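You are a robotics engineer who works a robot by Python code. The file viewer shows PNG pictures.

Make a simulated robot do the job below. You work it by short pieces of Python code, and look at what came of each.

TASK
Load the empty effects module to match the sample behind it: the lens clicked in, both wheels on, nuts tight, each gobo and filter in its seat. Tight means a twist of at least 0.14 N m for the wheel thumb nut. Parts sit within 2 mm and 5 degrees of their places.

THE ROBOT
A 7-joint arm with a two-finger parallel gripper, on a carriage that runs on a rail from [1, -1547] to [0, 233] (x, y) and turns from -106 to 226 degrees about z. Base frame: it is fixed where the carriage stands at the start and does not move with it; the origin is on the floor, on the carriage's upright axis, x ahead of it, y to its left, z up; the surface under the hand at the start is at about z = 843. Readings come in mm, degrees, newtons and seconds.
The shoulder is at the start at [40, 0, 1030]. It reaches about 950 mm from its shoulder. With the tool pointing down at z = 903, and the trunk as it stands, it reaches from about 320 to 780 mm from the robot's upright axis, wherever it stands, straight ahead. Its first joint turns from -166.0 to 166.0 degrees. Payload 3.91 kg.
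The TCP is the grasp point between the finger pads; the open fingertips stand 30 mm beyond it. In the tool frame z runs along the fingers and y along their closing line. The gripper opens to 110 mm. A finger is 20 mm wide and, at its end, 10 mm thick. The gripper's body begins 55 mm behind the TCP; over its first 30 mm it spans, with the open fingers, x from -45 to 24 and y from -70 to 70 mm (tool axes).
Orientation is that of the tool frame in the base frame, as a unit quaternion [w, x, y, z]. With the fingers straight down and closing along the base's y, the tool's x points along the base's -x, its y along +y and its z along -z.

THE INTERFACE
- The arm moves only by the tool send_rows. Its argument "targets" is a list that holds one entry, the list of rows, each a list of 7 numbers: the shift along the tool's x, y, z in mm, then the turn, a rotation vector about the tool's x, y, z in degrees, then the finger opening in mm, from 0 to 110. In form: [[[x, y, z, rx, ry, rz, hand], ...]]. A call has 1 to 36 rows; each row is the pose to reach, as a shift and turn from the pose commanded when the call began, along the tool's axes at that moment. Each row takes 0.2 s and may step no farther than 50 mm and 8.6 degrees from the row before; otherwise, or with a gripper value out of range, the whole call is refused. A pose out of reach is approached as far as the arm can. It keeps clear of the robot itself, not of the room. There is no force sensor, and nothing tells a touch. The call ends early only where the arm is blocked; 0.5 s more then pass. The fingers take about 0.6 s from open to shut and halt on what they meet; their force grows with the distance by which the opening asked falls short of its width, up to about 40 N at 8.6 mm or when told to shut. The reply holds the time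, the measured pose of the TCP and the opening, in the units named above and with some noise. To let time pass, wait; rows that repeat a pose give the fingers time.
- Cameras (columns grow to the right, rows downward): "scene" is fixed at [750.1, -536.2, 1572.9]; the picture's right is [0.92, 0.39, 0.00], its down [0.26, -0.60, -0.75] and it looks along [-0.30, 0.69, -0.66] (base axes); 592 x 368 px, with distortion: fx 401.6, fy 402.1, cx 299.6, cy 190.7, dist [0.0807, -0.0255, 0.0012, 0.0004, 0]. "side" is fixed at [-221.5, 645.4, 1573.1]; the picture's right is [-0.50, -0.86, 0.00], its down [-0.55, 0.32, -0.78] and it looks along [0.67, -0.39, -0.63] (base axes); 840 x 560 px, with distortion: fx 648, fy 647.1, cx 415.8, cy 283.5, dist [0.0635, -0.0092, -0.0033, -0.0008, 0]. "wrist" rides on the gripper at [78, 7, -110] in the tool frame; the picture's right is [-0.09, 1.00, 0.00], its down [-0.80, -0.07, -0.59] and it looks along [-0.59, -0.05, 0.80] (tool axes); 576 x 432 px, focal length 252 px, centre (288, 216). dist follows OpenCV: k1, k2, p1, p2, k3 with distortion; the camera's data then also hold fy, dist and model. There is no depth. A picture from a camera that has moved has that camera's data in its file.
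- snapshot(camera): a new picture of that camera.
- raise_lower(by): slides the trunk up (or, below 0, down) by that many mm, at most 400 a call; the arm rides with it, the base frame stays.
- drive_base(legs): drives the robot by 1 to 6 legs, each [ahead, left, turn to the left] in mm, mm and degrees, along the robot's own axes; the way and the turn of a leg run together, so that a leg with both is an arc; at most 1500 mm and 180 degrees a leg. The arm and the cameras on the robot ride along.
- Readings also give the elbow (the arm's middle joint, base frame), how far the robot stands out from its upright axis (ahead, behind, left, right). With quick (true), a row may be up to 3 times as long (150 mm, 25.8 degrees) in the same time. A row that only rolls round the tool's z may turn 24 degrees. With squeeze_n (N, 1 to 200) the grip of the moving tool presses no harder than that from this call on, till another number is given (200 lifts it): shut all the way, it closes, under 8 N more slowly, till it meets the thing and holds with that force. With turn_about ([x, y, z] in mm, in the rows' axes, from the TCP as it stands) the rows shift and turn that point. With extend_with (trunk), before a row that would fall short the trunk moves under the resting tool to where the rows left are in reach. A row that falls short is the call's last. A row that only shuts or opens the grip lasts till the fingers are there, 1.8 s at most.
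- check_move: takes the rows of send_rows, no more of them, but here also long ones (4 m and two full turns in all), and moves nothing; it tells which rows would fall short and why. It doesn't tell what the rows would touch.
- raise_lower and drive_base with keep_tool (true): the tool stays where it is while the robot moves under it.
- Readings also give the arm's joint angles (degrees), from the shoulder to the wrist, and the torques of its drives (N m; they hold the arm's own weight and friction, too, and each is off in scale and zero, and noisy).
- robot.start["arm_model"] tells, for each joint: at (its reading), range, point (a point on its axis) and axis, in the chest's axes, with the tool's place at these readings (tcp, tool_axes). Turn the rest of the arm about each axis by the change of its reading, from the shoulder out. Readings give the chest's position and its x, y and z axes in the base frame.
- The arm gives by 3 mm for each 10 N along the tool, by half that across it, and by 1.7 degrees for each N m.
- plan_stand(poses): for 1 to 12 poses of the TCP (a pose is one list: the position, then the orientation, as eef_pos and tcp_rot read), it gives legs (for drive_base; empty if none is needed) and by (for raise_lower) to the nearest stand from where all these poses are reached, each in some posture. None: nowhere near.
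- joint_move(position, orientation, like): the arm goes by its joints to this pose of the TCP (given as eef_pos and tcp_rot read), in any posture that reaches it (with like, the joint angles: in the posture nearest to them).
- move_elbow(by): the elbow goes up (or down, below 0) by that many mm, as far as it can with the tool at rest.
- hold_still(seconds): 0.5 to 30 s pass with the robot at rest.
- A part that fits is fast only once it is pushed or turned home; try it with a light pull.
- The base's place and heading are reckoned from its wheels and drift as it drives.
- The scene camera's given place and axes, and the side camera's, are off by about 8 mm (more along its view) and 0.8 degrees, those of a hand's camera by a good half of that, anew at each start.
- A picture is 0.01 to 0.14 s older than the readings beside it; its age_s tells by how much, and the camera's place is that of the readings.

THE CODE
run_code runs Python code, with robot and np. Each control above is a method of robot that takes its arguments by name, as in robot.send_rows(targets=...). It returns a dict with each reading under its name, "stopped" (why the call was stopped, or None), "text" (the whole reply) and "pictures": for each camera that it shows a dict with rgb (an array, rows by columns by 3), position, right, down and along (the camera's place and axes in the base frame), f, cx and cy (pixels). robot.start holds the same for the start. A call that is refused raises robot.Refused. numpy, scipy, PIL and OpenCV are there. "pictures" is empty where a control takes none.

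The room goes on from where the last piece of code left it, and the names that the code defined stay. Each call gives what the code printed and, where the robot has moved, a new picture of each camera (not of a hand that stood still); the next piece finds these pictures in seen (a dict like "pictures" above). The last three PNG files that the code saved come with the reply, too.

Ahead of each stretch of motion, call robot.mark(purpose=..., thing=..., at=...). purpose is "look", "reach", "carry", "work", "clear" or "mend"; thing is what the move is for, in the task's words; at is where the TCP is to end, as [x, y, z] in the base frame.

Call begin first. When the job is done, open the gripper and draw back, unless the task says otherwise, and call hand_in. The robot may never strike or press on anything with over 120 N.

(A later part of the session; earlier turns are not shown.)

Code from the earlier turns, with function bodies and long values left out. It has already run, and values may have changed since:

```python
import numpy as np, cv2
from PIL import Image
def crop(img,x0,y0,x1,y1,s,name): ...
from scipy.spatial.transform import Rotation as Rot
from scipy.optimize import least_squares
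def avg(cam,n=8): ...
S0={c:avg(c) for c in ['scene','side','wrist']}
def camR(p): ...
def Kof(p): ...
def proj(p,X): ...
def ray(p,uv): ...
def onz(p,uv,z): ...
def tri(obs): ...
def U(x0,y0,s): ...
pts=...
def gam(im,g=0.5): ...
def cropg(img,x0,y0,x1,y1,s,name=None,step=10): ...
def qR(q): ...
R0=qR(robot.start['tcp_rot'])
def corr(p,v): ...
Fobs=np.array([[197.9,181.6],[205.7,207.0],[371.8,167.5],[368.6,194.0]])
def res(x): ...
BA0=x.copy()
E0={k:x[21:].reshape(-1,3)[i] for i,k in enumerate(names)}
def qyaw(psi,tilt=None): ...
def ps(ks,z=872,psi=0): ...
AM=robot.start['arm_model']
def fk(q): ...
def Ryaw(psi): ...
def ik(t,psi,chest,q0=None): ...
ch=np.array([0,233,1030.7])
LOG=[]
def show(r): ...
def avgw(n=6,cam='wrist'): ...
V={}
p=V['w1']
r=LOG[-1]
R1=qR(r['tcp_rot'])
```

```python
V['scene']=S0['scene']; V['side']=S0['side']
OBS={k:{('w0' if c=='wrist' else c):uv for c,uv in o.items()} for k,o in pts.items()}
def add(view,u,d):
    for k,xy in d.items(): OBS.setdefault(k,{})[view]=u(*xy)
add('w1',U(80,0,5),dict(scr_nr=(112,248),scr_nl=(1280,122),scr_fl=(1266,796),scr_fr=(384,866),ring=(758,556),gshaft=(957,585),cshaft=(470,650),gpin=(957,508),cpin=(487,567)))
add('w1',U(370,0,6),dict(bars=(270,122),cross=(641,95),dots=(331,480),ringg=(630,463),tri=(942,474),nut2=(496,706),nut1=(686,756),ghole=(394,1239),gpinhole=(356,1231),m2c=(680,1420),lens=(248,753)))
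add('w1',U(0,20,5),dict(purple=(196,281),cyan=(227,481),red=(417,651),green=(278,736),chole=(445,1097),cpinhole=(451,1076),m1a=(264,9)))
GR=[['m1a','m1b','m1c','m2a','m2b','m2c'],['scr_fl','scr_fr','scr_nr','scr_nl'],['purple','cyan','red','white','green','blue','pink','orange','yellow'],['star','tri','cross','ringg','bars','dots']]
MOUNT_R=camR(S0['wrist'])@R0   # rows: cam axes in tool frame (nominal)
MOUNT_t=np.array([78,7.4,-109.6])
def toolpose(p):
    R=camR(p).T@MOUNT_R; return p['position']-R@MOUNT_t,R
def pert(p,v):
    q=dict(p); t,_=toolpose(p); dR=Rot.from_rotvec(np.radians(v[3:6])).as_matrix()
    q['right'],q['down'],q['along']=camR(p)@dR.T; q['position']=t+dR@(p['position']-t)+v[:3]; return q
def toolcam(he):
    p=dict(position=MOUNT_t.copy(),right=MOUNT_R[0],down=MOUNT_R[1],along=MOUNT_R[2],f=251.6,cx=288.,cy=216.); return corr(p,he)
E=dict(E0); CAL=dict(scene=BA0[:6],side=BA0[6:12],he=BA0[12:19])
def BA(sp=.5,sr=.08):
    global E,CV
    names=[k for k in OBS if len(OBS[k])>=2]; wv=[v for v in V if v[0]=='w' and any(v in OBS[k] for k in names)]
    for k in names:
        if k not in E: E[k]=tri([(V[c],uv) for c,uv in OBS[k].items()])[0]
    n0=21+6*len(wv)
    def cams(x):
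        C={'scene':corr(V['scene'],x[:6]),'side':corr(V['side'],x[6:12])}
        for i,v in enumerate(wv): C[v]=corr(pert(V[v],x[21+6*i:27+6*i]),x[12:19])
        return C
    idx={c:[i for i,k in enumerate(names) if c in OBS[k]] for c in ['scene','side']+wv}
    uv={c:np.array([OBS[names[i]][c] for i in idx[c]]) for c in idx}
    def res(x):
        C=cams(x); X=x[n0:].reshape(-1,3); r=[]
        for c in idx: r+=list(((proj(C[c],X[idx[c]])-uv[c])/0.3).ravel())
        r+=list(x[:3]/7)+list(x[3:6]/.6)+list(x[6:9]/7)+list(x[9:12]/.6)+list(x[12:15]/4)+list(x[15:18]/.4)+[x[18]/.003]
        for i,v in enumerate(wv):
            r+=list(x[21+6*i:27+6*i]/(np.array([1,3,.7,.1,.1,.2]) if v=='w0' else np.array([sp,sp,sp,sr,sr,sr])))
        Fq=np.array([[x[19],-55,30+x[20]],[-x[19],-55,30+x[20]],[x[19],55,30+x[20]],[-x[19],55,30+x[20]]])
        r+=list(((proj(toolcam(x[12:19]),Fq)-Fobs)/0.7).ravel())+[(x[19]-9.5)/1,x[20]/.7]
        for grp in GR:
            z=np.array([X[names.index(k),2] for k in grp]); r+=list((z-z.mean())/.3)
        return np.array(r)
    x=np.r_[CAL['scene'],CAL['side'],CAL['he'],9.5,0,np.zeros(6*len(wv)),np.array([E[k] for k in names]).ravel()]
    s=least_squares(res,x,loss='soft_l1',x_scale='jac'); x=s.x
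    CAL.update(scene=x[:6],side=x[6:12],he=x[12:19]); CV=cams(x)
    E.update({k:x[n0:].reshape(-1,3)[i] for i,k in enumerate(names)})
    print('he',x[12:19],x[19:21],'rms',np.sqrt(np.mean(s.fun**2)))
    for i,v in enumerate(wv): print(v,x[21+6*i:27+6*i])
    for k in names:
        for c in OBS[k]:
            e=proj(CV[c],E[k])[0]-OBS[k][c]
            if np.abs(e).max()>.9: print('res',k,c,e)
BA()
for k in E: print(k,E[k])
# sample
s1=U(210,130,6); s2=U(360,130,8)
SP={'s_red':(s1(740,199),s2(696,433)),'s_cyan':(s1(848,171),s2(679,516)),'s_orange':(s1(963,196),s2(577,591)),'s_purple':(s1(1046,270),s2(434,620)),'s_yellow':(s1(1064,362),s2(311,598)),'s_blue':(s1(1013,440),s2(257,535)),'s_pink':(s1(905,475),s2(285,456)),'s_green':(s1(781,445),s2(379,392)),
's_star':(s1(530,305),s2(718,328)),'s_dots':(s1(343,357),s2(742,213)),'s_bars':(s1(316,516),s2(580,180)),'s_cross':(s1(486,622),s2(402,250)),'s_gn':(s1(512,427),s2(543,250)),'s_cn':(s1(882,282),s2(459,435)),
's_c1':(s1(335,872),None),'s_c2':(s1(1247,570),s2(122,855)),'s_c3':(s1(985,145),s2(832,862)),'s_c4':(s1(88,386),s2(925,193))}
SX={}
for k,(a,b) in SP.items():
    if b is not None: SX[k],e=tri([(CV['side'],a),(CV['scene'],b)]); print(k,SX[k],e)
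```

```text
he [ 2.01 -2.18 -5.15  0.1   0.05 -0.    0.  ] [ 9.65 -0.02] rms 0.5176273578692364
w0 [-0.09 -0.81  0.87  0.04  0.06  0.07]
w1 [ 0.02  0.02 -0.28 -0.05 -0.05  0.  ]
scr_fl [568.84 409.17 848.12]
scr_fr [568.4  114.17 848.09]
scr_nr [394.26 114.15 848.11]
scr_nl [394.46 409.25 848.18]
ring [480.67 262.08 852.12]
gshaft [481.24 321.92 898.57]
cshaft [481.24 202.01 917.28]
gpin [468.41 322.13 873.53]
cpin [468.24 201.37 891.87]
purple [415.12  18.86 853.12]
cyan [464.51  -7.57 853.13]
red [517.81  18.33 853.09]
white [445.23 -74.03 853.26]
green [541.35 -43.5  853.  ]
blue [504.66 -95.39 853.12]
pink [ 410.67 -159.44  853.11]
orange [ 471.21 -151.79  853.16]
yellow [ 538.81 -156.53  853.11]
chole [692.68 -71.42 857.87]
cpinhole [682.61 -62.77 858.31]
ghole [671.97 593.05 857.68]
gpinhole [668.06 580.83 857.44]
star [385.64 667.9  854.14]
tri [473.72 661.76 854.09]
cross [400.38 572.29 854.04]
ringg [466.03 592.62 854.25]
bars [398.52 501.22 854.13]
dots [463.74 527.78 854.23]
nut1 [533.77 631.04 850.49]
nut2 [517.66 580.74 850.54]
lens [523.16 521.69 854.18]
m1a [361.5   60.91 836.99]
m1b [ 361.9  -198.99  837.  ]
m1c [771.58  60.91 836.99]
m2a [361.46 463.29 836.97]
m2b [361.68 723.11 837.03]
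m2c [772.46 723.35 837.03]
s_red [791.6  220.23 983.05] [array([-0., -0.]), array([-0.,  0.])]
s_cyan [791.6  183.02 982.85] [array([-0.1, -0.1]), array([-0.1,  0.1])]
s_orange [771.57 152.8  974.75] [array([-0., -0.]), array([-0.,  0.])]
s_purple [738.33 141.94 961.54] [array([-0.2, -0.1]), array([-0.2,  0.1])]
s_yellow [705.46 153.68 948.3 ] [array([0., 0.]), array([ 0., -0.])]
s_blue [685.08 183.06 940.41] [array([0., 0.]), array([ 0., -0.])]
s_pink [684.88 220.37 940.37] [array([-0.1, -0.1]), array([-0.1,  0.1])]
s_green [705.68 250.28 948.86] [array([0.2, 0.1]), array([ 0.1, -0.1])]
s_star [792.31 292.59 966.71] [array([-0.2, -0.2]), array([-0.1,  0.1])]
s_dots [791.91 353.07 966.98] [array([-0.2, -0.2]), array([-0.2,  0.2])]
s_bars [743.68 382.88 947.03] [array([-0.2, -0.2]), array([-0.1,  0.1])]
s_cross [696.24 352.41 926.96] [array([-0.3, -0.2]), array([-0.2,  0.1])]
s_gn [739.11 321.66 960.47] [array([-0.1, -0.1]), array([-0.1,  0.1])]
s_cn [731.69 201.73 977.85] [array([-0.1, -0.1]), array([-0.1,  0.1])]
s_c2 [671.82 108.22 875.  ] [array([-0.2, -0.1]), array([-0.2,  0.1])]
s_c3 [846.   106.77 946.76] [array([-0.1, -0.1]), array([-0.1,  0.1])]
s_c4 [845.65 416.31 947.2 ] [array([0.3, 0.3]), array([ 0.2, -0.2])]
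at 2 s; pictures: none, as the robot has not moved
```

```python
for c in ['scene','side']: CV[c]['rgb']=S0[c]['rgb']
def rect(p,O,ex,ey,half,s,img=None):
    # picture: up = +ex (ahead), left = +ey
    hx,hy=(half,half) if np.isscalar(half) else half
    a=(hx-(np.arange(int(2*hx*s))+.5)/s); b=(hy-(np.arange(int(2*hy*s))+.5)/s)
    A,B=np.meshgrid(a,b,indexing='ij'); X=O+A[...,None]*np.array(ex,float)+B[...,None]*np.array(ey,float)
    uv=proj(p,X.reshape(-1,3)).reshape(*A.shape,2).astype(np.float32)
    return cv2.remap(p['rgb'] if img is None else img,uv[...,0],uv[...,1],cv2.INTER_CUBIC)
G=np.array([SX[k] for k in ['s_red','s_cyan','s_orange','s_purple','s_yellow','s_blue','s_pink','s_green']])
n=np.linalg.svd(G-G.mean(0))[2][2]; n*=np.sign(n[2]); print(n,np.degrees(np.arccos(n[2])))
sey=np.array([0,1.,0]); sex=np.cross(sey,n); sex/=np.linalg.norm(sex)
Og=(SX['s_star']+SX['s_cross'])/2
im=rect(CV['side'],Og+sey*-60,sex,sey,(95,155),4.5); Image.fromarray(im).save('a.png')
SG={'star':-30,'dots':30,'bars':90,'cross':150,'tri':210}
rows=[]
for c in ['side','scene']:
    rows.append(np.hstack([rect(CV[c],Og+60*(np.cos(np.radians(a))*sex+np.sin(np.radians(a))*sey),sex,sey,20,7) for k,a in SG.items()]))
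for c in ['side','w1']:
    rows.append(np.hstack([rect(CV[c],E[k],[1,0,0],[0,1,0],20,7) for k in SG]))
Image.fromarray(np.vstack(rows)).save('b.png')
```

```text
[-0.37 -0.    0.93] 21.76734551827306
at 2 s; pictures: a.png, b.png
```

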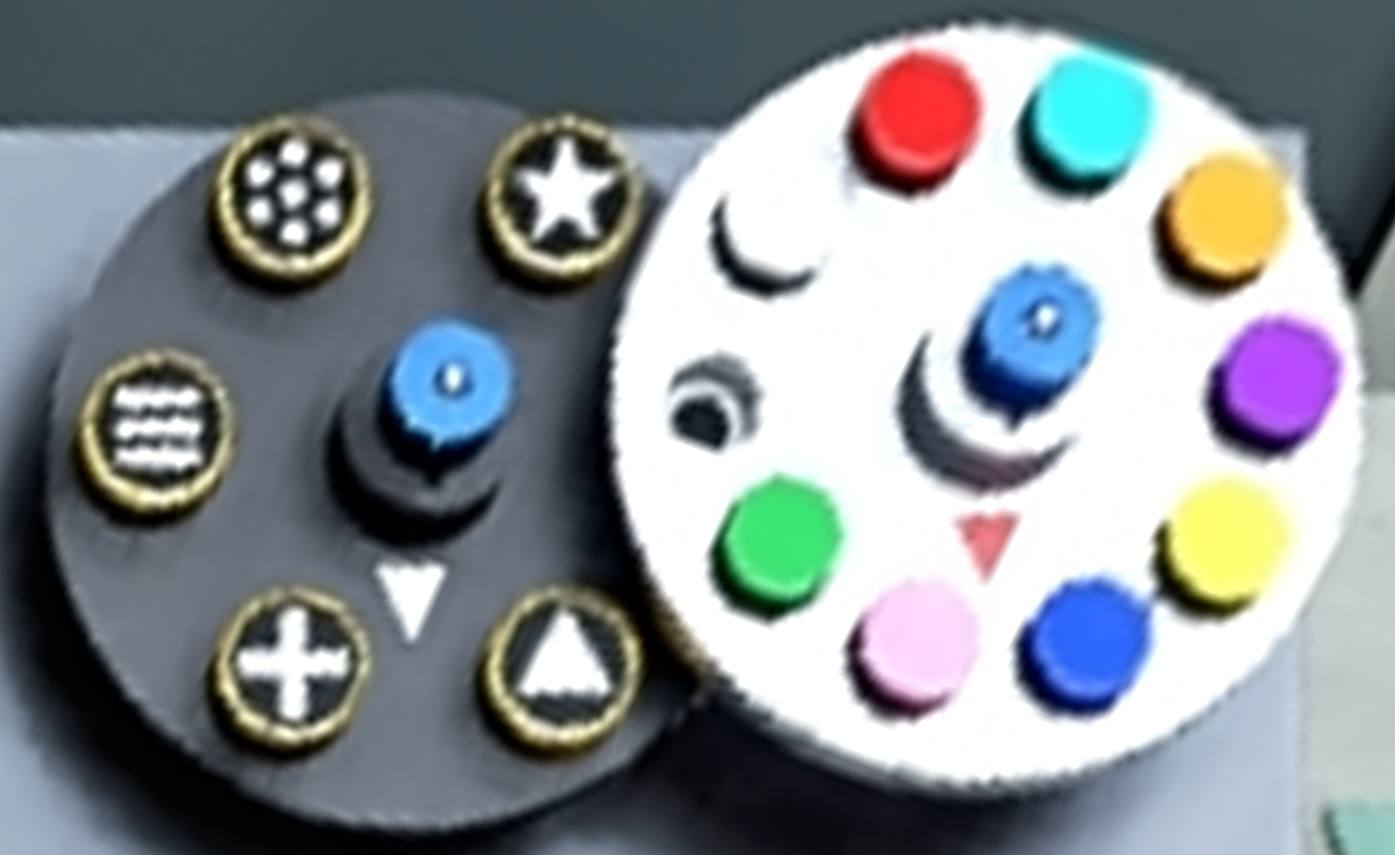

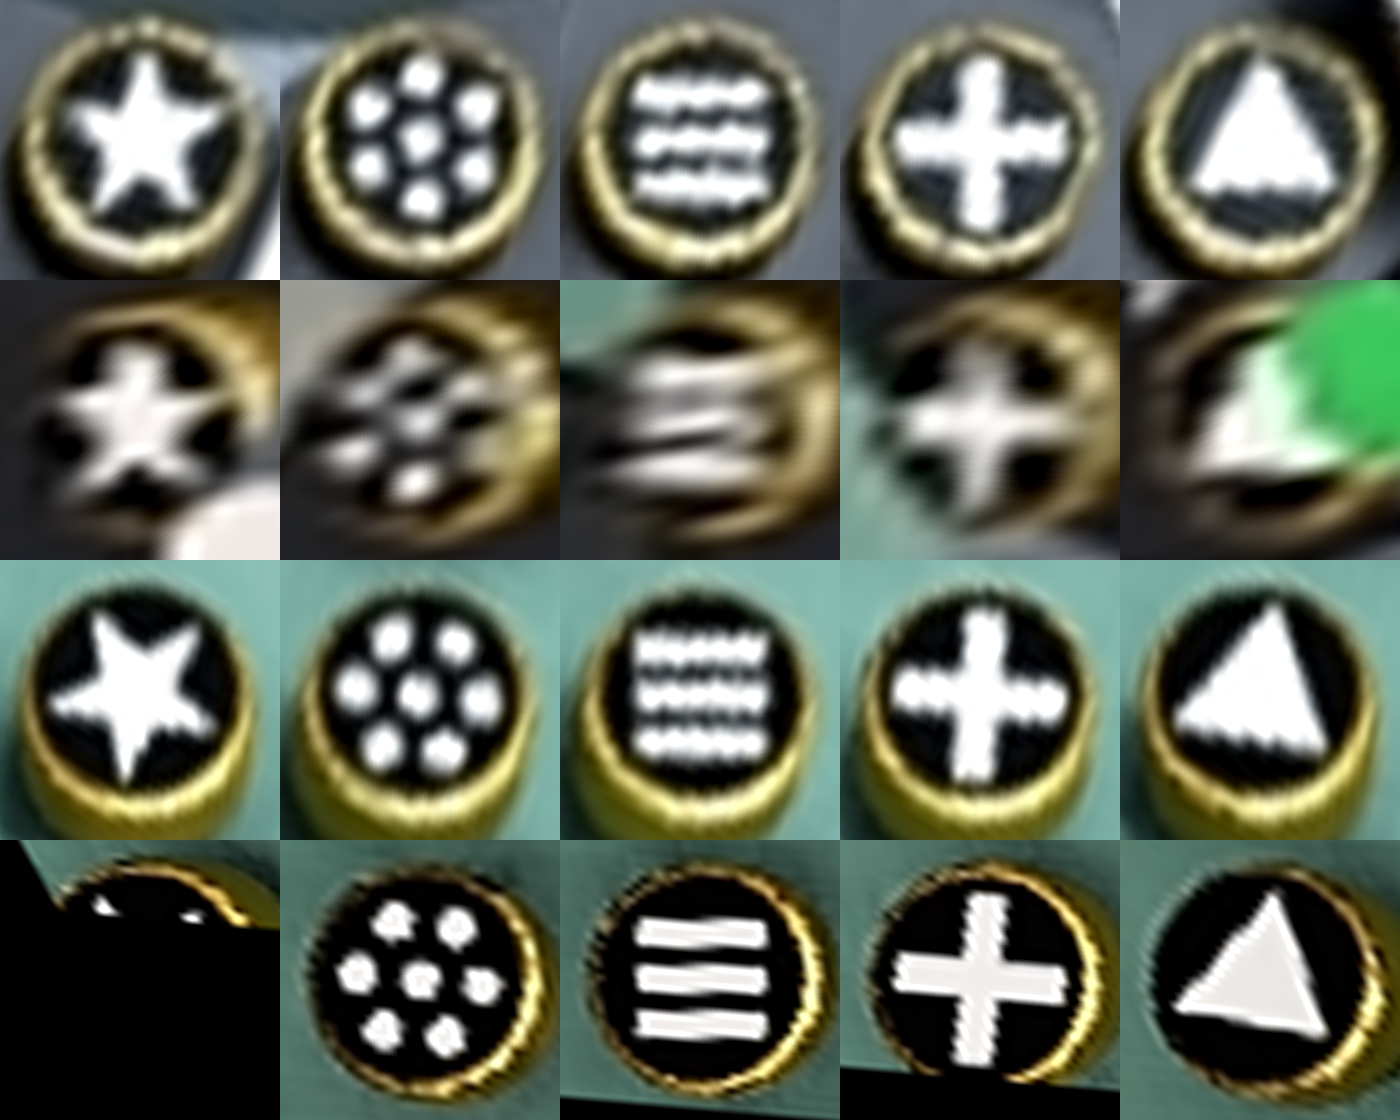

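```python
def yaw_of(R): return np.degrees(np.arctan2(-R[1,0],-R[0,0]))
class St: pass
S=St(); S.t=np.array([477.0,341.7,1119.3]); S.psi=0.0; S.g=110.; S.R=Ryaw(0); S.tilt=np.zeros(3)
def Rof(psi,tilt=None): return Rot.from_rotvec(np.radians(S.tilt if tilt is None else tilt)).as_matrix()@Ryaw(psi)
def mkrows(P):
    return [[*map(float,S.R.T@(np.array(p[:3])-S.t)),*map(float,np.degrees(Rot.from_matrix(S.R.T@Rof(p[3])).as_rotvec())),float(p[4])] for p in P]
def send(P,verbose=True,**kw):
    P=[np.array(p,float) for p in P]
    for i in range(0,len(P),36):
        Q=P[i:i+36]; r=robot.send_rows(targets=[mkrows(Q)],**kw)
        S.t=Q[-1][:3].copy(); S.psi=Q[-1][3]; S.g=Q[-1][4]; S.R=Rof(S.psi)
        r['cmd']=Q[-1].copy(); LOG.append(r); S.r=r
        if r['stopped']: print('STOPPED',r['text']); break
    if verbose: rep(r)
    return r
def rep(r):
    s='t=%.1f cmd %s eef-cmd %s'%(r['time_s'],r['cmd'],np.array(r['eef_pos'])-r['cmd'][:3])
    s+=' rot %s'%np.degrees(Rot.from_matrix(qR(r['tcp_rot'])@Ryaw(r['cmd'][3]).T).as_rotvec())
    if 'wrist' in r['pictures']:
        t,R=toolpose(r['pictures']['wrist']); s+=' | cam-cmd %s rot %s'%(t-r['cmd'][:3],np.degrees(Rot.from_matrix(R@Ryaw(r['cmd'][3]).T).as_rotvec()))
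    print(s,'open',r['opening']); print('   q',r['joint angles'],'tq',r['joint torques'])
def path(W,v=42.,w=8.0,rnd=30.,acc=1.6,vend=None):
    # W: waypoints [x,y,z,psi,g]; corners are rounded; rows with eased start and end
    W=[np.r_[S.t,S.psi,S.g]]+[np.array(a,float) for a in W]
    D=[W[0]]
    for i in range(1,len(W)-1):
        a,b,c=W[i-1],W[i],W[i+1]; la=np.linalg.norm((b-a)[:3]); lc=np.linalg.norm((c-b)[:3])
        p0=b+(a-b)*min(rnd/max(la,1e-6),.5); p2=b+(c-b)*min(rnd/max(lc,1e-6),.5)
        D+=[(1-u)**2*p0+2*u*(1-u)*b+u*u*p2 for u in np.linspace(0,1,12)]
    D.append(W[-1]); D=np.array(D); d=np.diff(D,axis=0)
    c=np.r_[0,np.cumsum(np.maximum(np.linalg.norm(d[:,:3],axis=1)/v,np.abs(d[:,3])/w)+1e-9)]
    L=c[-1]; n=int(np.ceil(max(L+acc,2*np.sqrt(L*acc) if L<acc else 0,1))); ta=min(acc,n/2)/n
    u=np.arange(1,n+1)/n; sv=np.where(u<ta,u*u/(2*ta),np.where(u>1-ta,1-ta-(1-u)**2/(2*ta),u-ta/2))/(1-ta)
    return [np.array([np.interp(s*L,c,D[:,j]) for j in range(5)]) for s in sv]
def cur(dx=0,dy=0,dz=0,dpsi=0,g=None): return np.r_[S.t+[dx,dy,dz],S.psi+dpsi,S.g if g is None else g]
def grab(n=4):
    k='w%d'%(max(int(v[1:]) for v in V if v[0]=='w')+1); V[k]=avgw(n); V[k]['r']=S.r; V[k]['cmd']=cur(); CV[k]=corr(V[k],CAL['he']); print(k); return k
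tc=toolcam(CAL['he'])
for uv in [(385,166.5),(401,188),(413,189.5),(430,213),(455,243)]:
    d=ray(tc,uv)[0]; print(tc['position']+d*(9.7-tc['position'][0])/d[0])
Pth=path([[515,495,1010,72,70],[523,521.7,935,90,56]],rnd=60)
print(np.array(Pth))
print(robot.check_move(targets=[mkrows(Pth)])['text'])
```

```text
[ 9.7  63.01 30.15]
[ 9.7  63.48  4.01]
[ 9.7  68.81  1.67]
[  9.7   68.31 -19.21]
[  9.7   69.02 -39.34]
[[ 478.3   346.95 1115.55    2.47  108.63]
 [ 482.    361.87 1104.92    9.47  104.74]
 [ 486.17  378.68 1092.93   17.37  100.35]
 [ 490.33  395.49 1080.95   25.26   95.96]
 [ 494.5   412.3  1068.96   33.16   91.58]
 [ 498.67  429.11 1056.98   41.05   87.19]
 [ 502.83  445.92 1045.     48.95   82.81]
 [ 506.98  462.55 1032.29   56.84   78.36]
 [ 511.06  478.68 1017.5    64.74   73.74]
 [ 515.03  494.    999.43   72.63   68.84]
 [ 518.79  507.61  974.34   80.53   63.36]
 [ 521.9   518.04  945.28   87.53   57.92]
 [ 523.    521.7   935.     90.     56.  ]]
every row is in reach
at 2 s; pictures: scene, wrist, side
```

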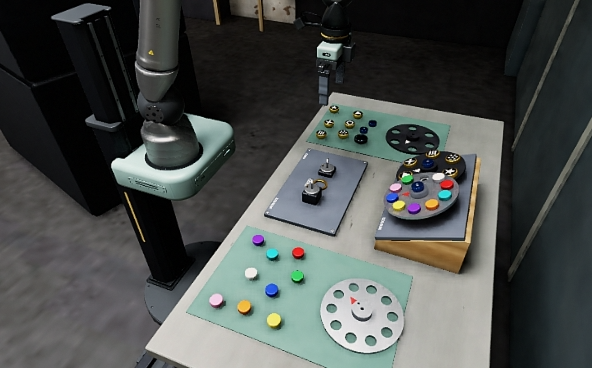

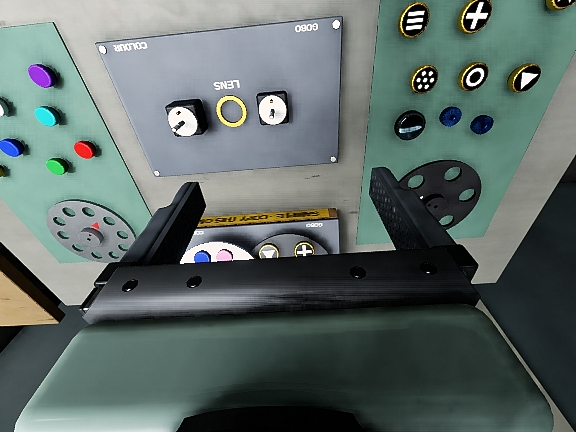

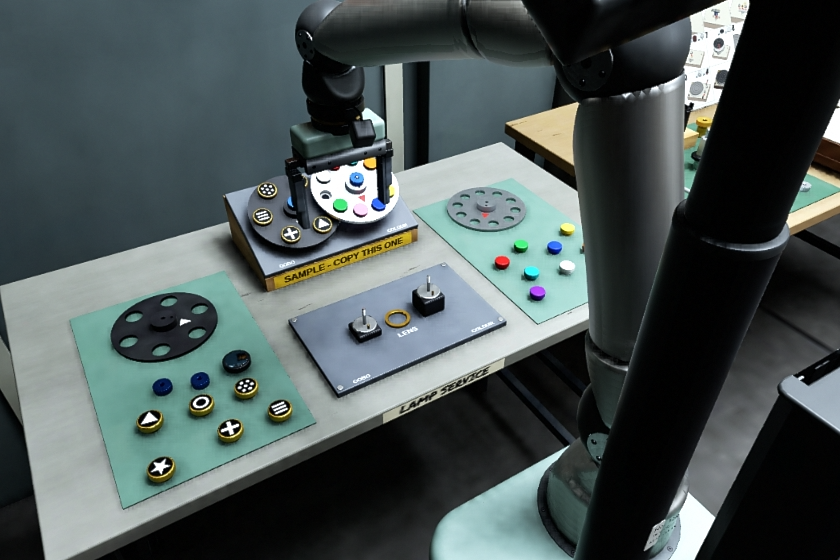

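```python
for P_ in [[[600,560,940,72,60],[672,593,925,72,60],[672,593,874,72,60],[672,593,900,72,60]],[[600,100,950,-40,60],[692.7,-71.4,925,-40,60],[692.7,-71.4,874,-40,60]],[[421,322,950,0,40],[421,322,900,0,40]]]:
    print(robot.check_move(targets=[mkrows(P_)])['text'])
```

```text
every row is in reach
every row is in reach
every row is in reach
at 2 s; pictures: scene, wrist, side
```

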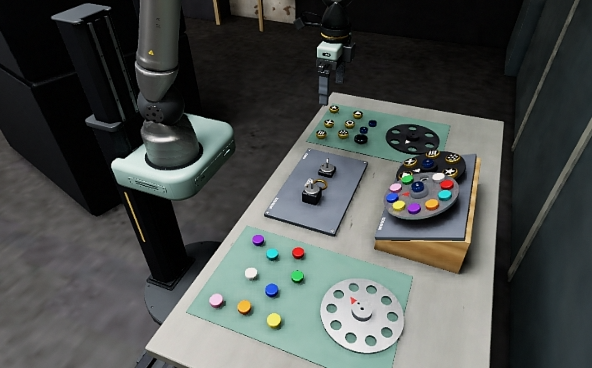

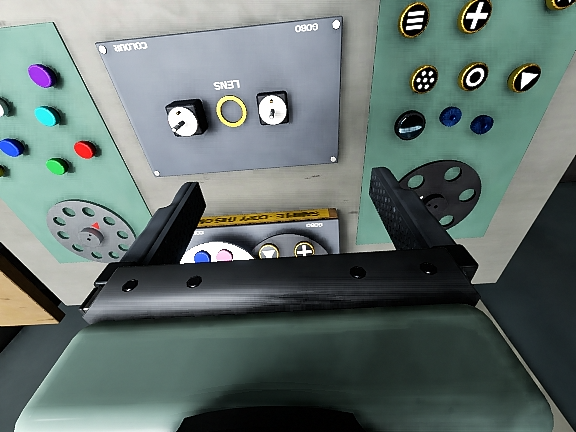

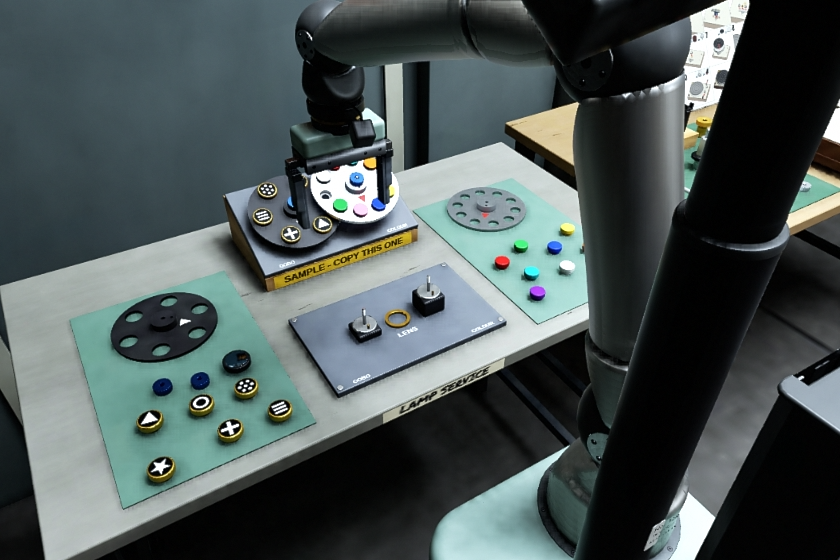

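```python
robot.mark(purpose='reach',thing='lens',at=[523,522,877])
Pth=path([[515,495,1000,75,70],[523,521.7,920,90,56]],rnd=60)
r=send(Pth); k=grab(); print(r['text'])
cropg(gam(V[k]['rgb'],.7),0,0,576,270,2.7,'a.png',step=20)
```

```text
t=5.7 cmd [523.  521.7 920.   90.   56. ] eef-cmd [-0.9 -0.5  0.7] rot [0.   0.   0.16] open 55.9
   q [-20.7, 37.6, 15.8, 90.4, -11.9, 53.6, -49.6] tq [-0.06, -22.99, 0.4, -7.38, 0.13, -0.03, 0.0]
w2
time_s: 5.7
eef_pos: [522.1, 521.2, 920.7]
tcp_rot: [0.0, 0.708, -0.706, 0.0]
opening: 55.9
joint angles: [-20.7, 37.6, 15.8, 90.4, -11.9, 53.6, -49.6]
joint torques: [-0.06, -22.99, 0.4, -7.38, 0.13, -0.03, 0.0]
elbow: [280.2, 323.7, 1309.3]
joints allow a turn about the tool's z of: [270.0, -150.0]
trunk travel left (down, up): [-475.0, 115.0]
robot x, y, heading: [0.4, 222.6, 0.1]
stands out: [581.0, 209.0, 356.0, 1980.0]
chest position: [-0.5, 221.4, 1031.0]
chest axes: [[1.0, 0.0014, 0.0], [-0.0014, 1.0, 0.0001], [0.0, -0.0001, 1.0]]
at 6 s; pictures: scene, wrist, side, a.png
```

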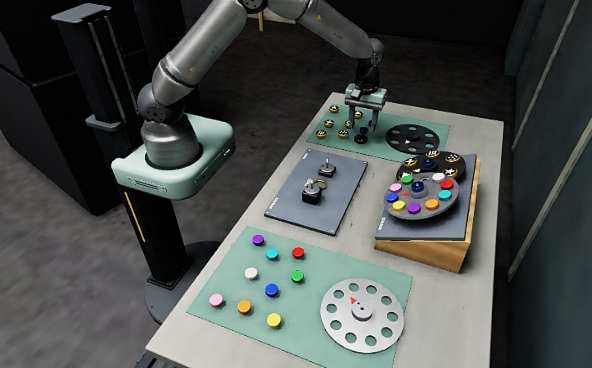

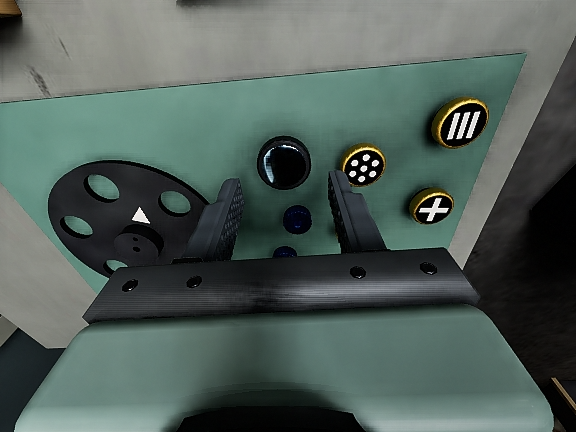

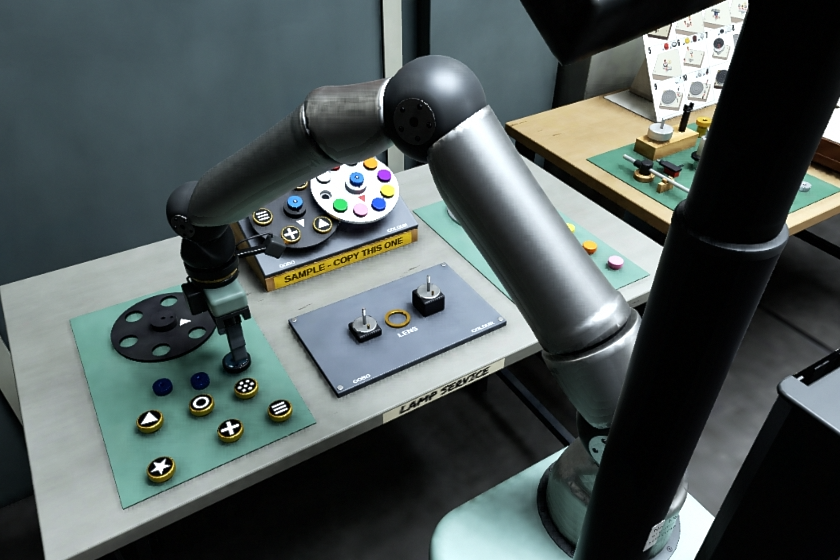

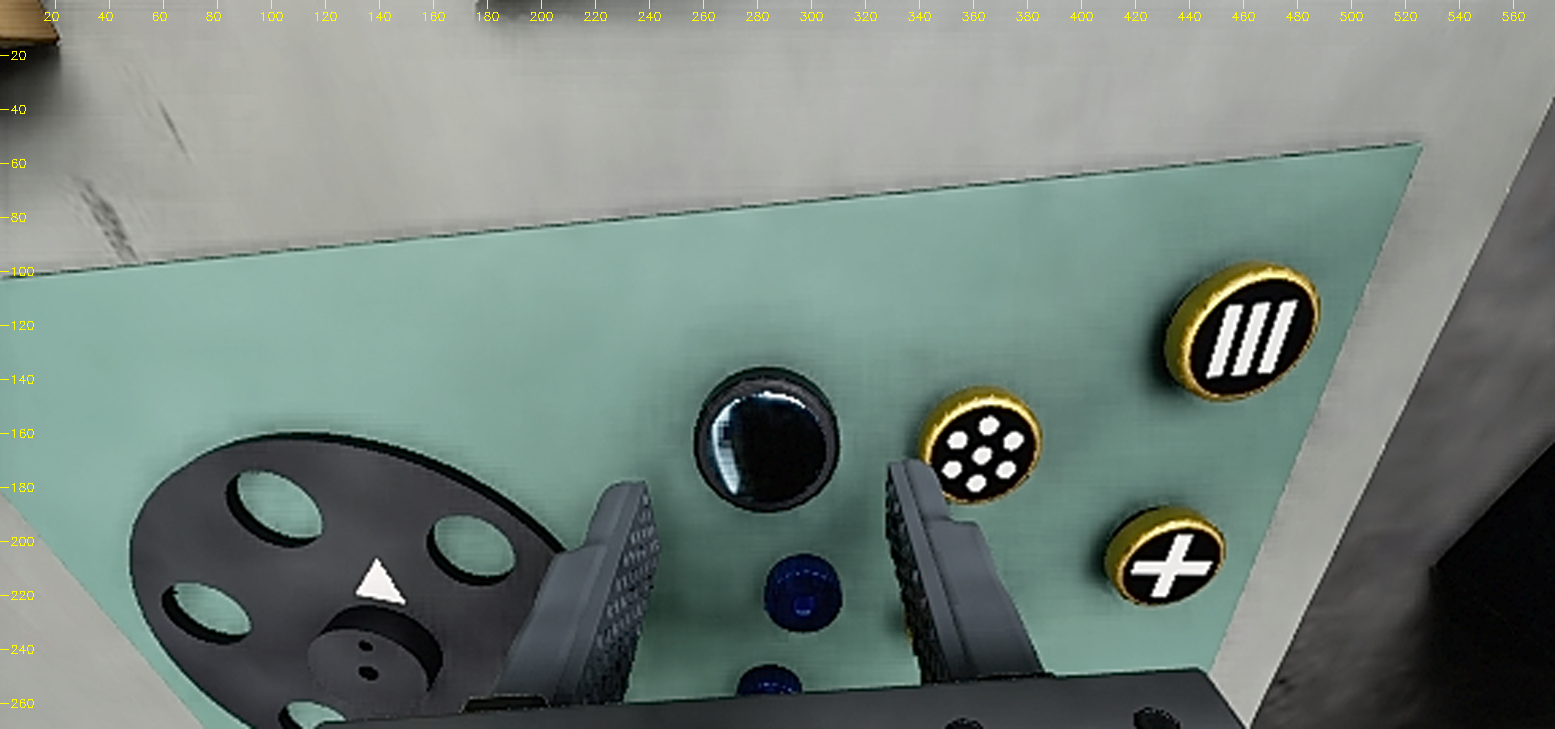

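```python
def rep(r):
    s='t=%.1f cmd %s eef-cmd %s'%(r['time_s'],r['cmd'],np.array(r['eef_pos'])-r['cmd'][:3])
    s+=' rot %s'%np.degrees(Rot.from_matrix(qR(r['tcp_rot'])@Ryaw(r['cmd'][3]).T).as_rotvec())
    p=robot.snapshot(camera='wrist')['pictures']['wrist']
    t,R=toolpose(p); r['camtool']=(t,R); s+=' | cam-cmd %s rot %s'%(t-r['cmd'][:3],np.degrees(Rot.from_matrix(R@Ryaw(r['cmd'][3]).T).as_rotvec()))
    print(s,'open',r['opening']); print('   q',r['joint angles'],'tq',r['joint torques'])
rep(S.r)
add('w2',U(0,0,2.7),dict(bars=(1251,338),cross=(1170,567),dots=(982,454),ghole=(368,673),gpinhole=(365,646),m2a=(1423,143),nut2=(803,603)))
BA()
for k in ['bars','cross','dots','ghole','gpinhole','m2a','nut2','lens','ring','gshaft','cshaft','scr_nl']: print(k,E[k])
def circ(c,r,n=72):
    a=np.linspace(0,2*np.pi,n,endpoint=False); return np.array(c)+np.c_[r*np.cos(a),r*np.sin(a),0*a]
def over(p,img,curves,x0,y0,x1,y1,s,name=None,g=.7,col=(255,0,0)):
    c=cropg(gam(img,g),x0,y0,x1,y1,s,None,step=10 if s>=4 else 20)
    for X in curves:
        uv=(proj(p,X)-[x0,y0]+.5)*s-.5
        for a in uv: cv2.circle(c,(int(round(a[0])),int(round(a[1]))),1,col,-1)
    if name: Image.fromarray(c).save(name)
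    return c
L=E['lens']
over(CV['w2'],V['w2']['rgb'],[circ([L[0],L[1],852],19),circ([L[0],L[1],844],19),circ(E['dots'],16.5),circ(E['dots']-[0,0,9],16.5)],240,120,400,250,9,'a.png',g=.55)
c1=over(CV['side'],S0['side']['rgb'],[circ([L[0],L[1],852],19,36),circ([L[0],L[1],844],19,36)],145,340,300,440,9,'b.png',g=.6)
```

```text
t=5.7 cmd [523.  521.7 920.   90.   56. ] eef-cmd [-0.9 -0.5  0.7] rot [0.   0.   0.16] | cam-cmd [-0.09 -0.61 -0.86] rot [ 0.03 -0.    0.21] open 55.9
   q [-20.7, 37.6, 15.8, 90.4, -11.9, 53.6, -49.6] tq [-0.06, -22.99, 0.4, -7.38, 0.13, -0.03, 0.0]
he [ 2.   -2.16 -5.12  0.08  0.04 -0.   -0.  ] [ 9.66 -0.02] rms 0.5128471040451857
w0 [-0.08 -0.33  0.97  0.04  0.05  0.07]
w1 [ 0.05  0.15 -0.14 -0.04 -0.05  0.  ]
w2 [-0.03 -0.15 -0.12 -0.   -0.    0.  ]
bars [398.24 501.15 855.04]
cross [400.25 572.42 854.93]
dots [463.44 527.89 855.13]
ghole [671.39 593.02 858.75]
gpinhole [667.24 580.93 858.38]
m2a [361.2  463.44 837.91]
nut2 [517.37 580.66 851.11]
lens [522.75 521.76 855.07]
ring [480.31 262.49 853.02]
gshaft [480.91 322.22 899.42]
cshaft [480.92 202.48 918.06]
scr_nl [394.24 409.45 849.09]
at 6 s; pictures: a.png, b.png
```

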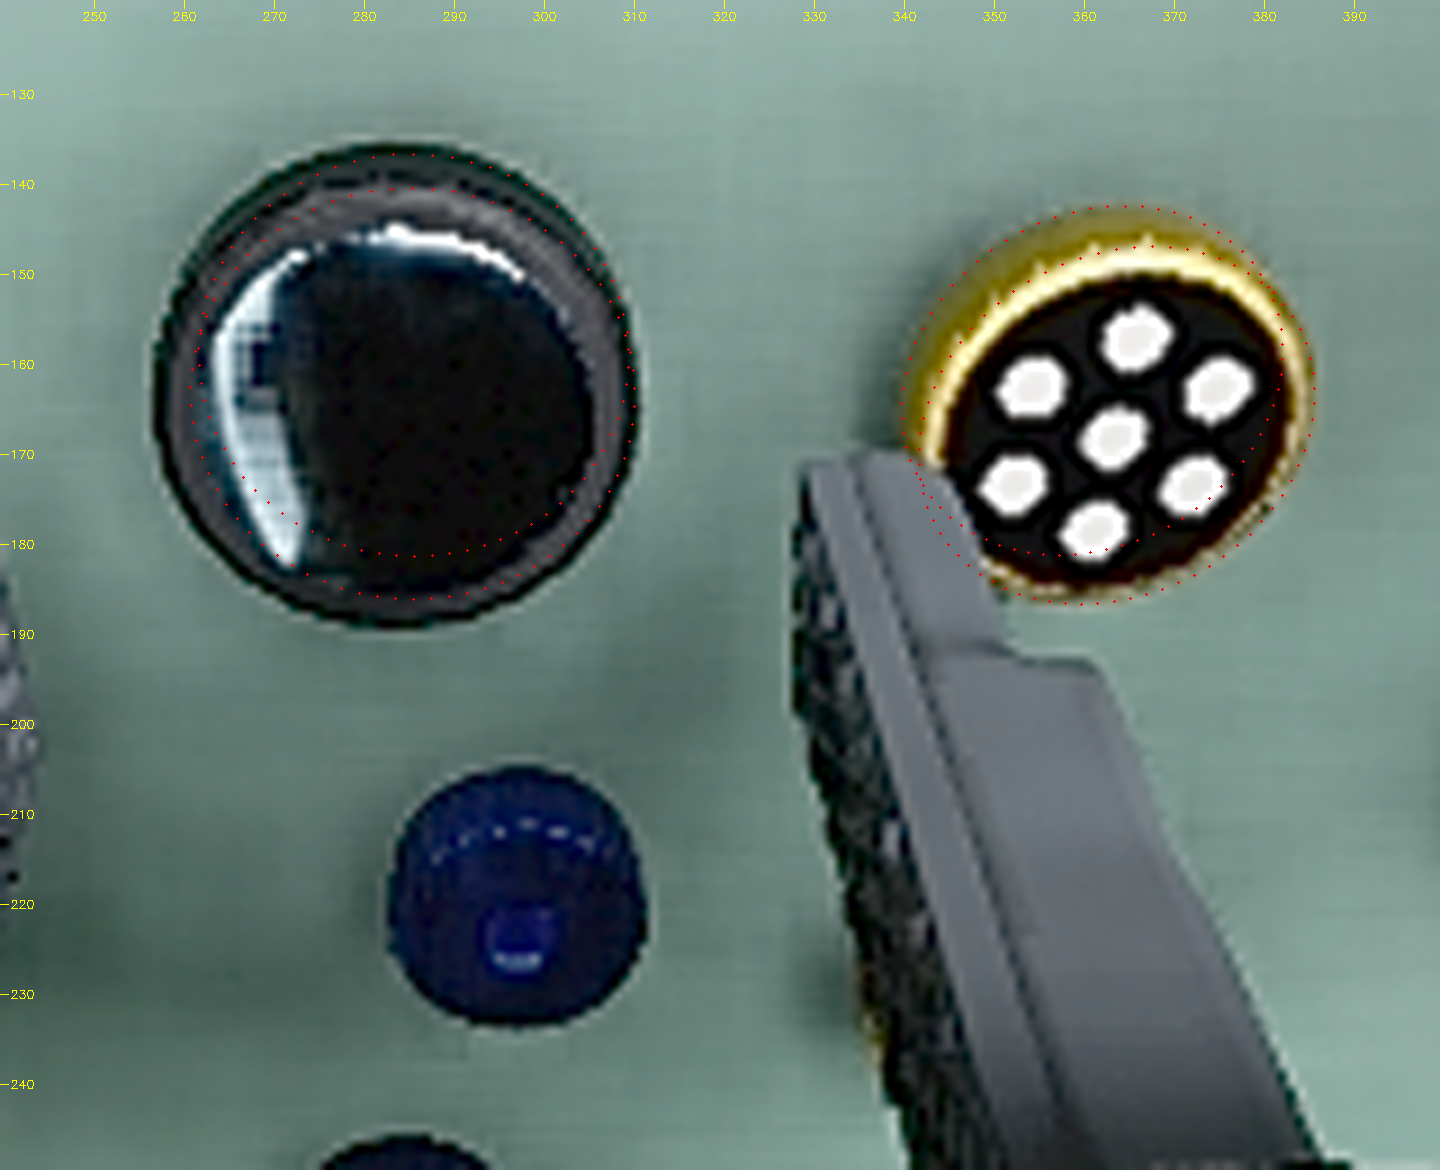

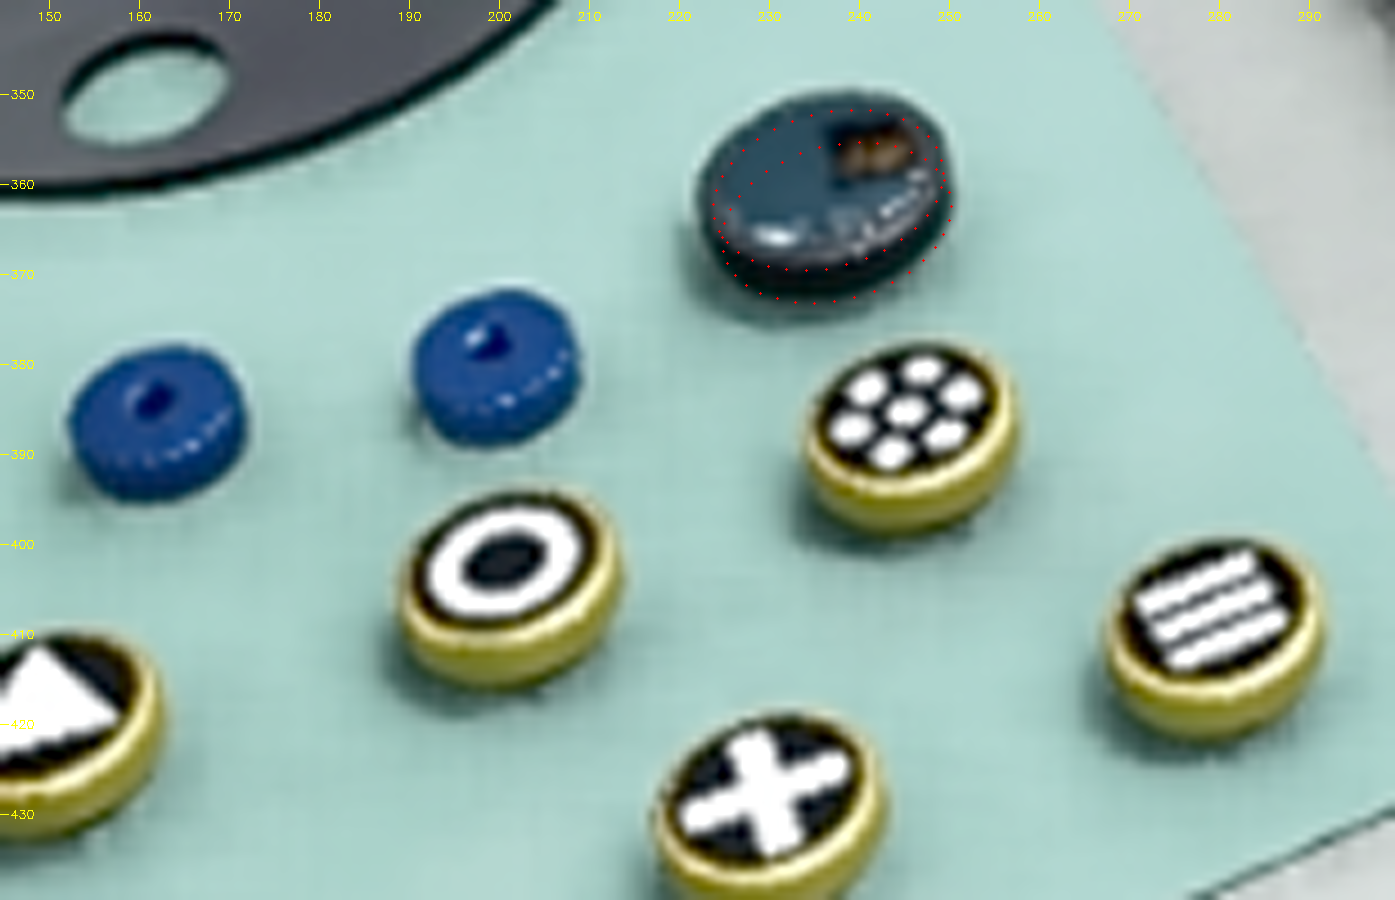

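```python
from scipy.ndimage import map_coordinates
def imgof(v):
    p=V[v]; return p['img'] if 'img' in p else p['rgb'].astype(np.float32)
def edges(img,uv,nrm,rng=2.5,fn=None,sign=0):
    s=np.arange(-rng-.75,rng+.76,.25); Pp=uv[:,None,:]+s[None,:,None]*nrm[:,None,:]
    I=np.stack([map_coordinates(img[...,c],[Pp[...,1],Pp[...,0]],order=1,mode='nearest') for c in range(3)],-1)
    if fn is None: g=np.linalg.norm(I[:,6:]-I[:,:-6],axis=-1)
    else:
        f=fn(I); g=f[:,6:]-f[:,:-6]; g=np.abs(g) if sign==0 else g*sign
    ss=s[3:-3]; i=g.argmax(1); m=g.max(1); w=np.clip(g-.6*m[:,None],0,None)*(np.abs(ss[None]-ss[i][:,None])<1.3)
    off=(w*ss).sum(1)/(w.sum(1)+1e-9); H,W_=img.shape[:2]
    ok=(i>0)&(i<len(ss)-1)&(uv[:,0]>3)&(uv[:,0]<W_-4)&(uv[:,1]>3)&(uv[:,1]<H-4)
    return uv+off[:,None]*nrm,m*ok
def occl(uv,g):
    # true where the gripper hides the wrist picture
    tc=toolcam(CAL['he']); m=uv[:,1]>(268-(uv[:,0]-100)*21/345.-3)
    for sg in(-1,1):
        for B in ([[x,sg*(g/2+y),z] for x in(-11,11) for y in(-1,9.5) for z in(31,0)],[[x,sg*(g/2+y),z] for x in(-11,11) for y in(-1,15.5) for z in(5,-55)]):
            h=cv2.convexHull(proj(tc,B).astype(np.float32)); m|=np.array([cv2.pointPolygonTest(h,(float(a),float(b)),True)>-1.5 for a,b in uv])
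    return m
def fitcurves(x0,items,prior=None,rngs=(3,2,1.5),minm=12,fs=.35):
    # items: (view, fun(x)->closed 3D curve, mask fun(x,cam,X) or None, fn, sign)
    x=np.array(x0,float)
    for rng in rngs:
        D=[]
        for v,fun,mk,fn,sign in items:
            X=fun(x); uv=proj(CV[v],X); t=np.roll(uv,-1,0)-np.roll(uv,1,0); n=np.c_[t[:,1],-t[:,0]]; n/=np.linalg.norm(n,axis=1)[:,None]
            if ((uv-uv.mean(0))*n).sum()<0: n=-n
            e,m=edges(imgof(v),uv,n,rng,fn,sign); ok=m>minm
            if mk: ok&=mk(x,CV[v],X)
            if v[0]=='w': ok&=~occl(uv,V[v]['r']['opening'])
            D.append((v,fun,ok,e[ok],n[ok]))
        def res(x):
            r=[((proj(CV[v],fun(x)[ok])-e)*n).sum(1) for v,fun,ok,e,n in D if ok.any()]
            if prior: r.append(prior(x))
            return np.concatenate(r)
        s=least_squares(res,x,loss='cauchy',f_scale=fs); x=s.x
    return x,'n=%d med=%.2f'%(len(s.fun),np.median(np.abs(s.fun)))
def facing(sg,lim=.15):
    def mk(x,cam,X):
        d=X-X.mean(0); d[:,2]=0; d/=np.linalg.norm(d,axis=1)[:,None]; c=cam['position']-X; c[:,2]=0; c/=np.linalg.norm(c,axis=1)[:,None]; return sg*(d*c).sum(1)>lim
    return mk
lum=lambda I:I.mean(-1)
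it=[]
for v in ['w2','w1','side','scene']:
    it+=[(v,lambda x:circ([x[0],x[1],x[3]],x[2]),facing(-1),lum,1),(v,lambda x:circ([x[0],x[1],x[4]],x[2]),facing(1),lum,1)]
xl,info=fitcurves([524,522,20.5,853,845],it); print('lens',xl,info)
for k in ['dots','bars','cross']:
    it=[]
    for v in ['w2','w1','side']:
        it+=[(v,lambda x:circ([x[0],x[1],x[3]],x[2]),facing(-1),None,0),(v,lambda x:circ([x[0],x[1],x[4]],x[2]),facing(1),None,0)]
    print(k,*fitcurves([*E[k][:2],16.5,854,846],it,rngs=(1.5,1.2)))
yel=lambda I:(I[...,0]-I[...,2])
it=[]
for v in ['w0','w1','side']:
    it+=[(v,lambda x:circ([x[0],x[1],x[3]],x[2]),facing(-1),yel,-1),(v,lambda x:circ([x[0],x[1],x[4]],x[2]),facing(1),yel,-1),(v,lambda x:circ([x[0],x[1],x[3]],x[5]),facing(1),yel,1),(v,lambda x:circ([x[0],x[1],x[4]],x[5]),facing(-1),yel,1)]
print('ring',*fitcurves([*E['ring'][:2],21,853,848,15.5],it,rngs=(2,1.5)))
over(CV['w1'],V['w1']['rgb'],[],160,85,300,140,10,'a.png',g=1)
over(CV['side'],S0['side']['rgb'],[],340,265,455,350,12,'b.png',g=.8)
```

```text
lens [524.24 522.02  20.7  853.88 844.5 ] n=249 med=0.12
dots [463.47 527.97  15.61 854.63 843.52] n=136 med=0.24
bars [398.67 501.46  16.68 852.96 846.14] n=131 med=0.21
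cross [400.27 572.22  16.65 853.58 845.91] n=150 med=0.20
ring [481.14 262.07  20.91 853.66 851.01  15.7 ] n=391 med=0.13
at 6 s; pictures: a.png, b.png
```

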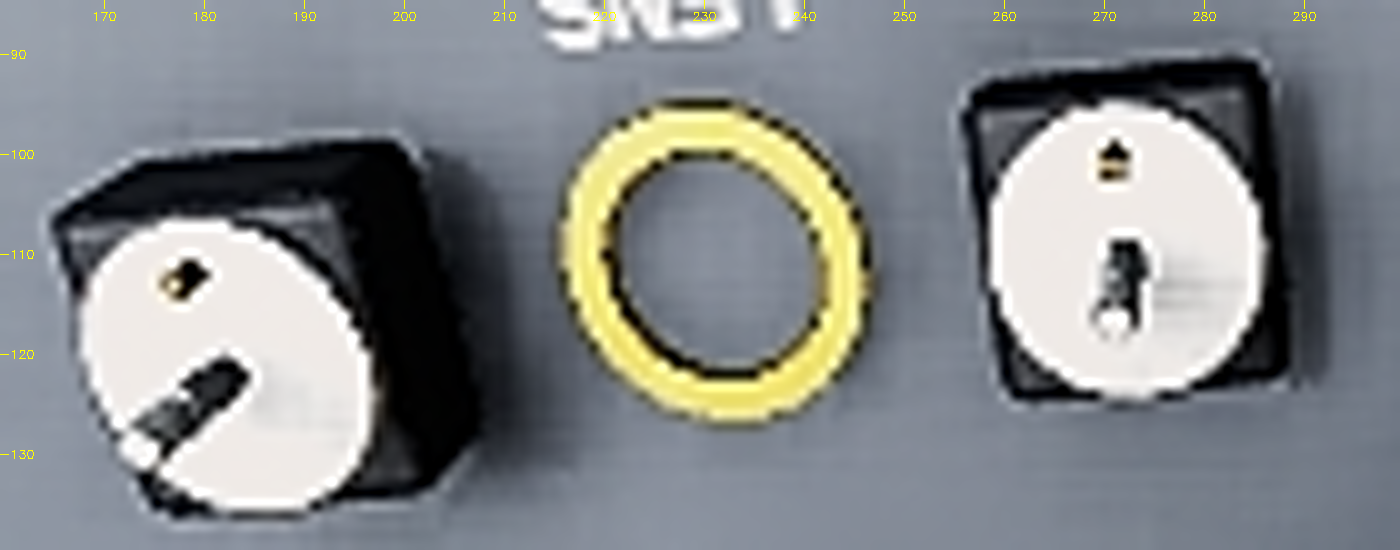

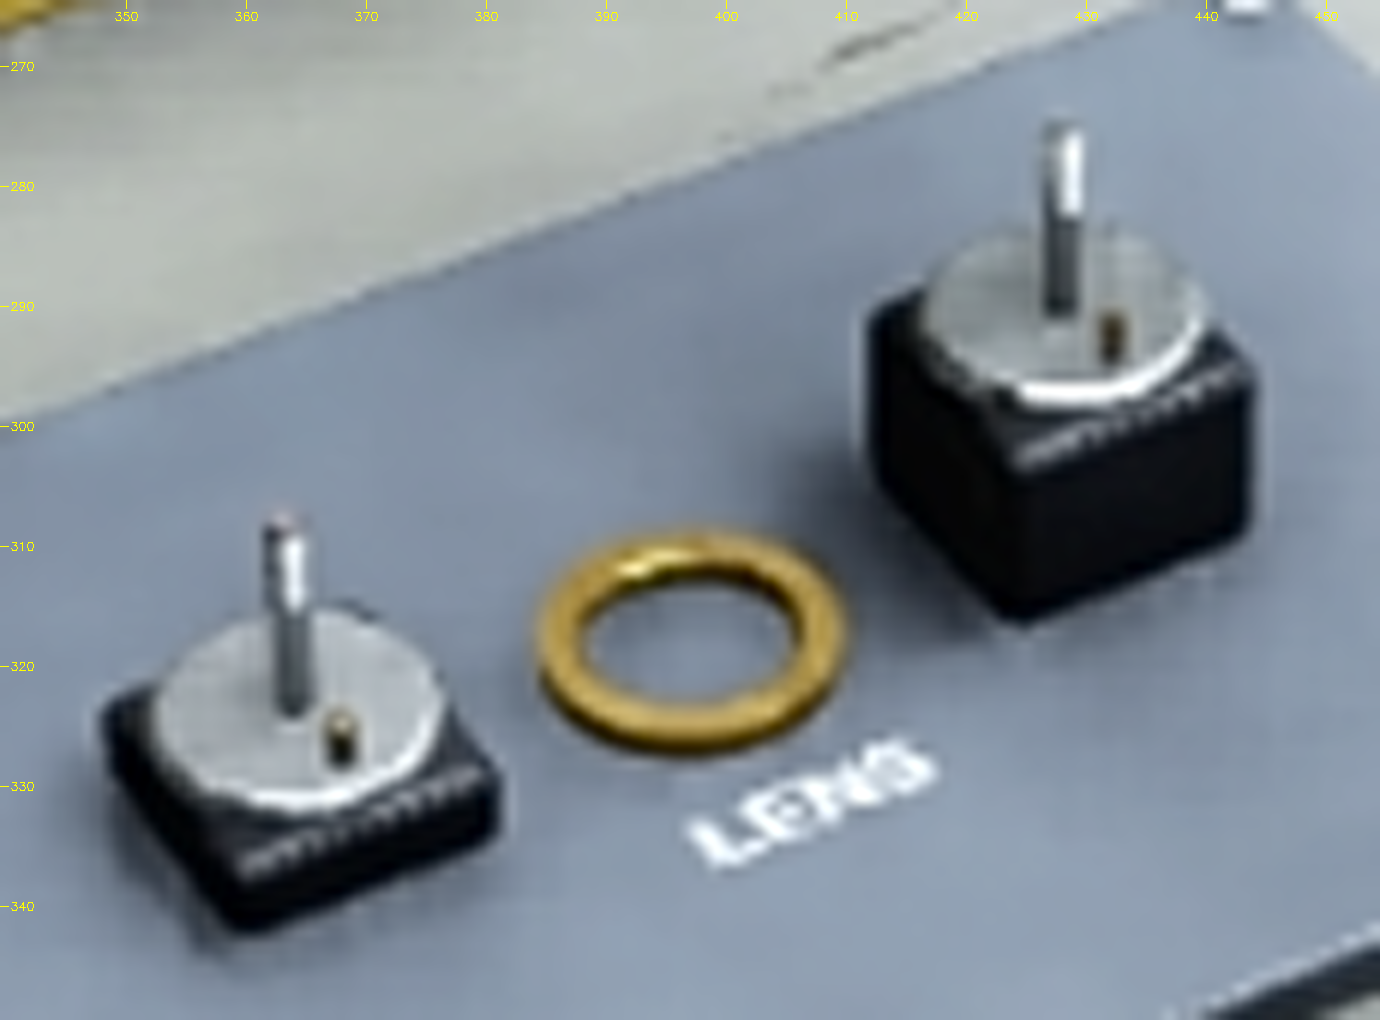

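```python
OFF=np.array([-0.1,-0.6,-0.8])
tg=np.array([524.24,522.02,876.0])-OFF
Pth=path([[*tg,90,54]],v=25)
Pth+=[np.r_[tg,90,54],np.r_[tg,90,28]]
r=send(Pth); k=grab()
over(CV[k],V[k]['rgb'],[circ([xl[0],xl[1],xl[3]],xl[2]),circ([xl[0],xl[1],xl[4]],xl[2])],210,120,370,250,8,'a.png',g=.55)
```

```text
t=11.8 cmd [524.34 522.62 876.8   90.    28.  ] eef-cmd [ 2.26 -0.92  8.9 ] rot [-0.   -0.81  0.  ] | cam-cmd [ 1.95 -1.22  7.81] rot [ 0.   -0.76 -0.03] open 32.5
   q [-21.4, 40.7, 14.9, 91.1, -13.3, 49.2, -48.5] tq [-0.67, -12.55, 0.85, -1.55, 0.6, 0.46, 0.05]
w3
at 12 s; pictures: scene, wrist, side, a.png
```

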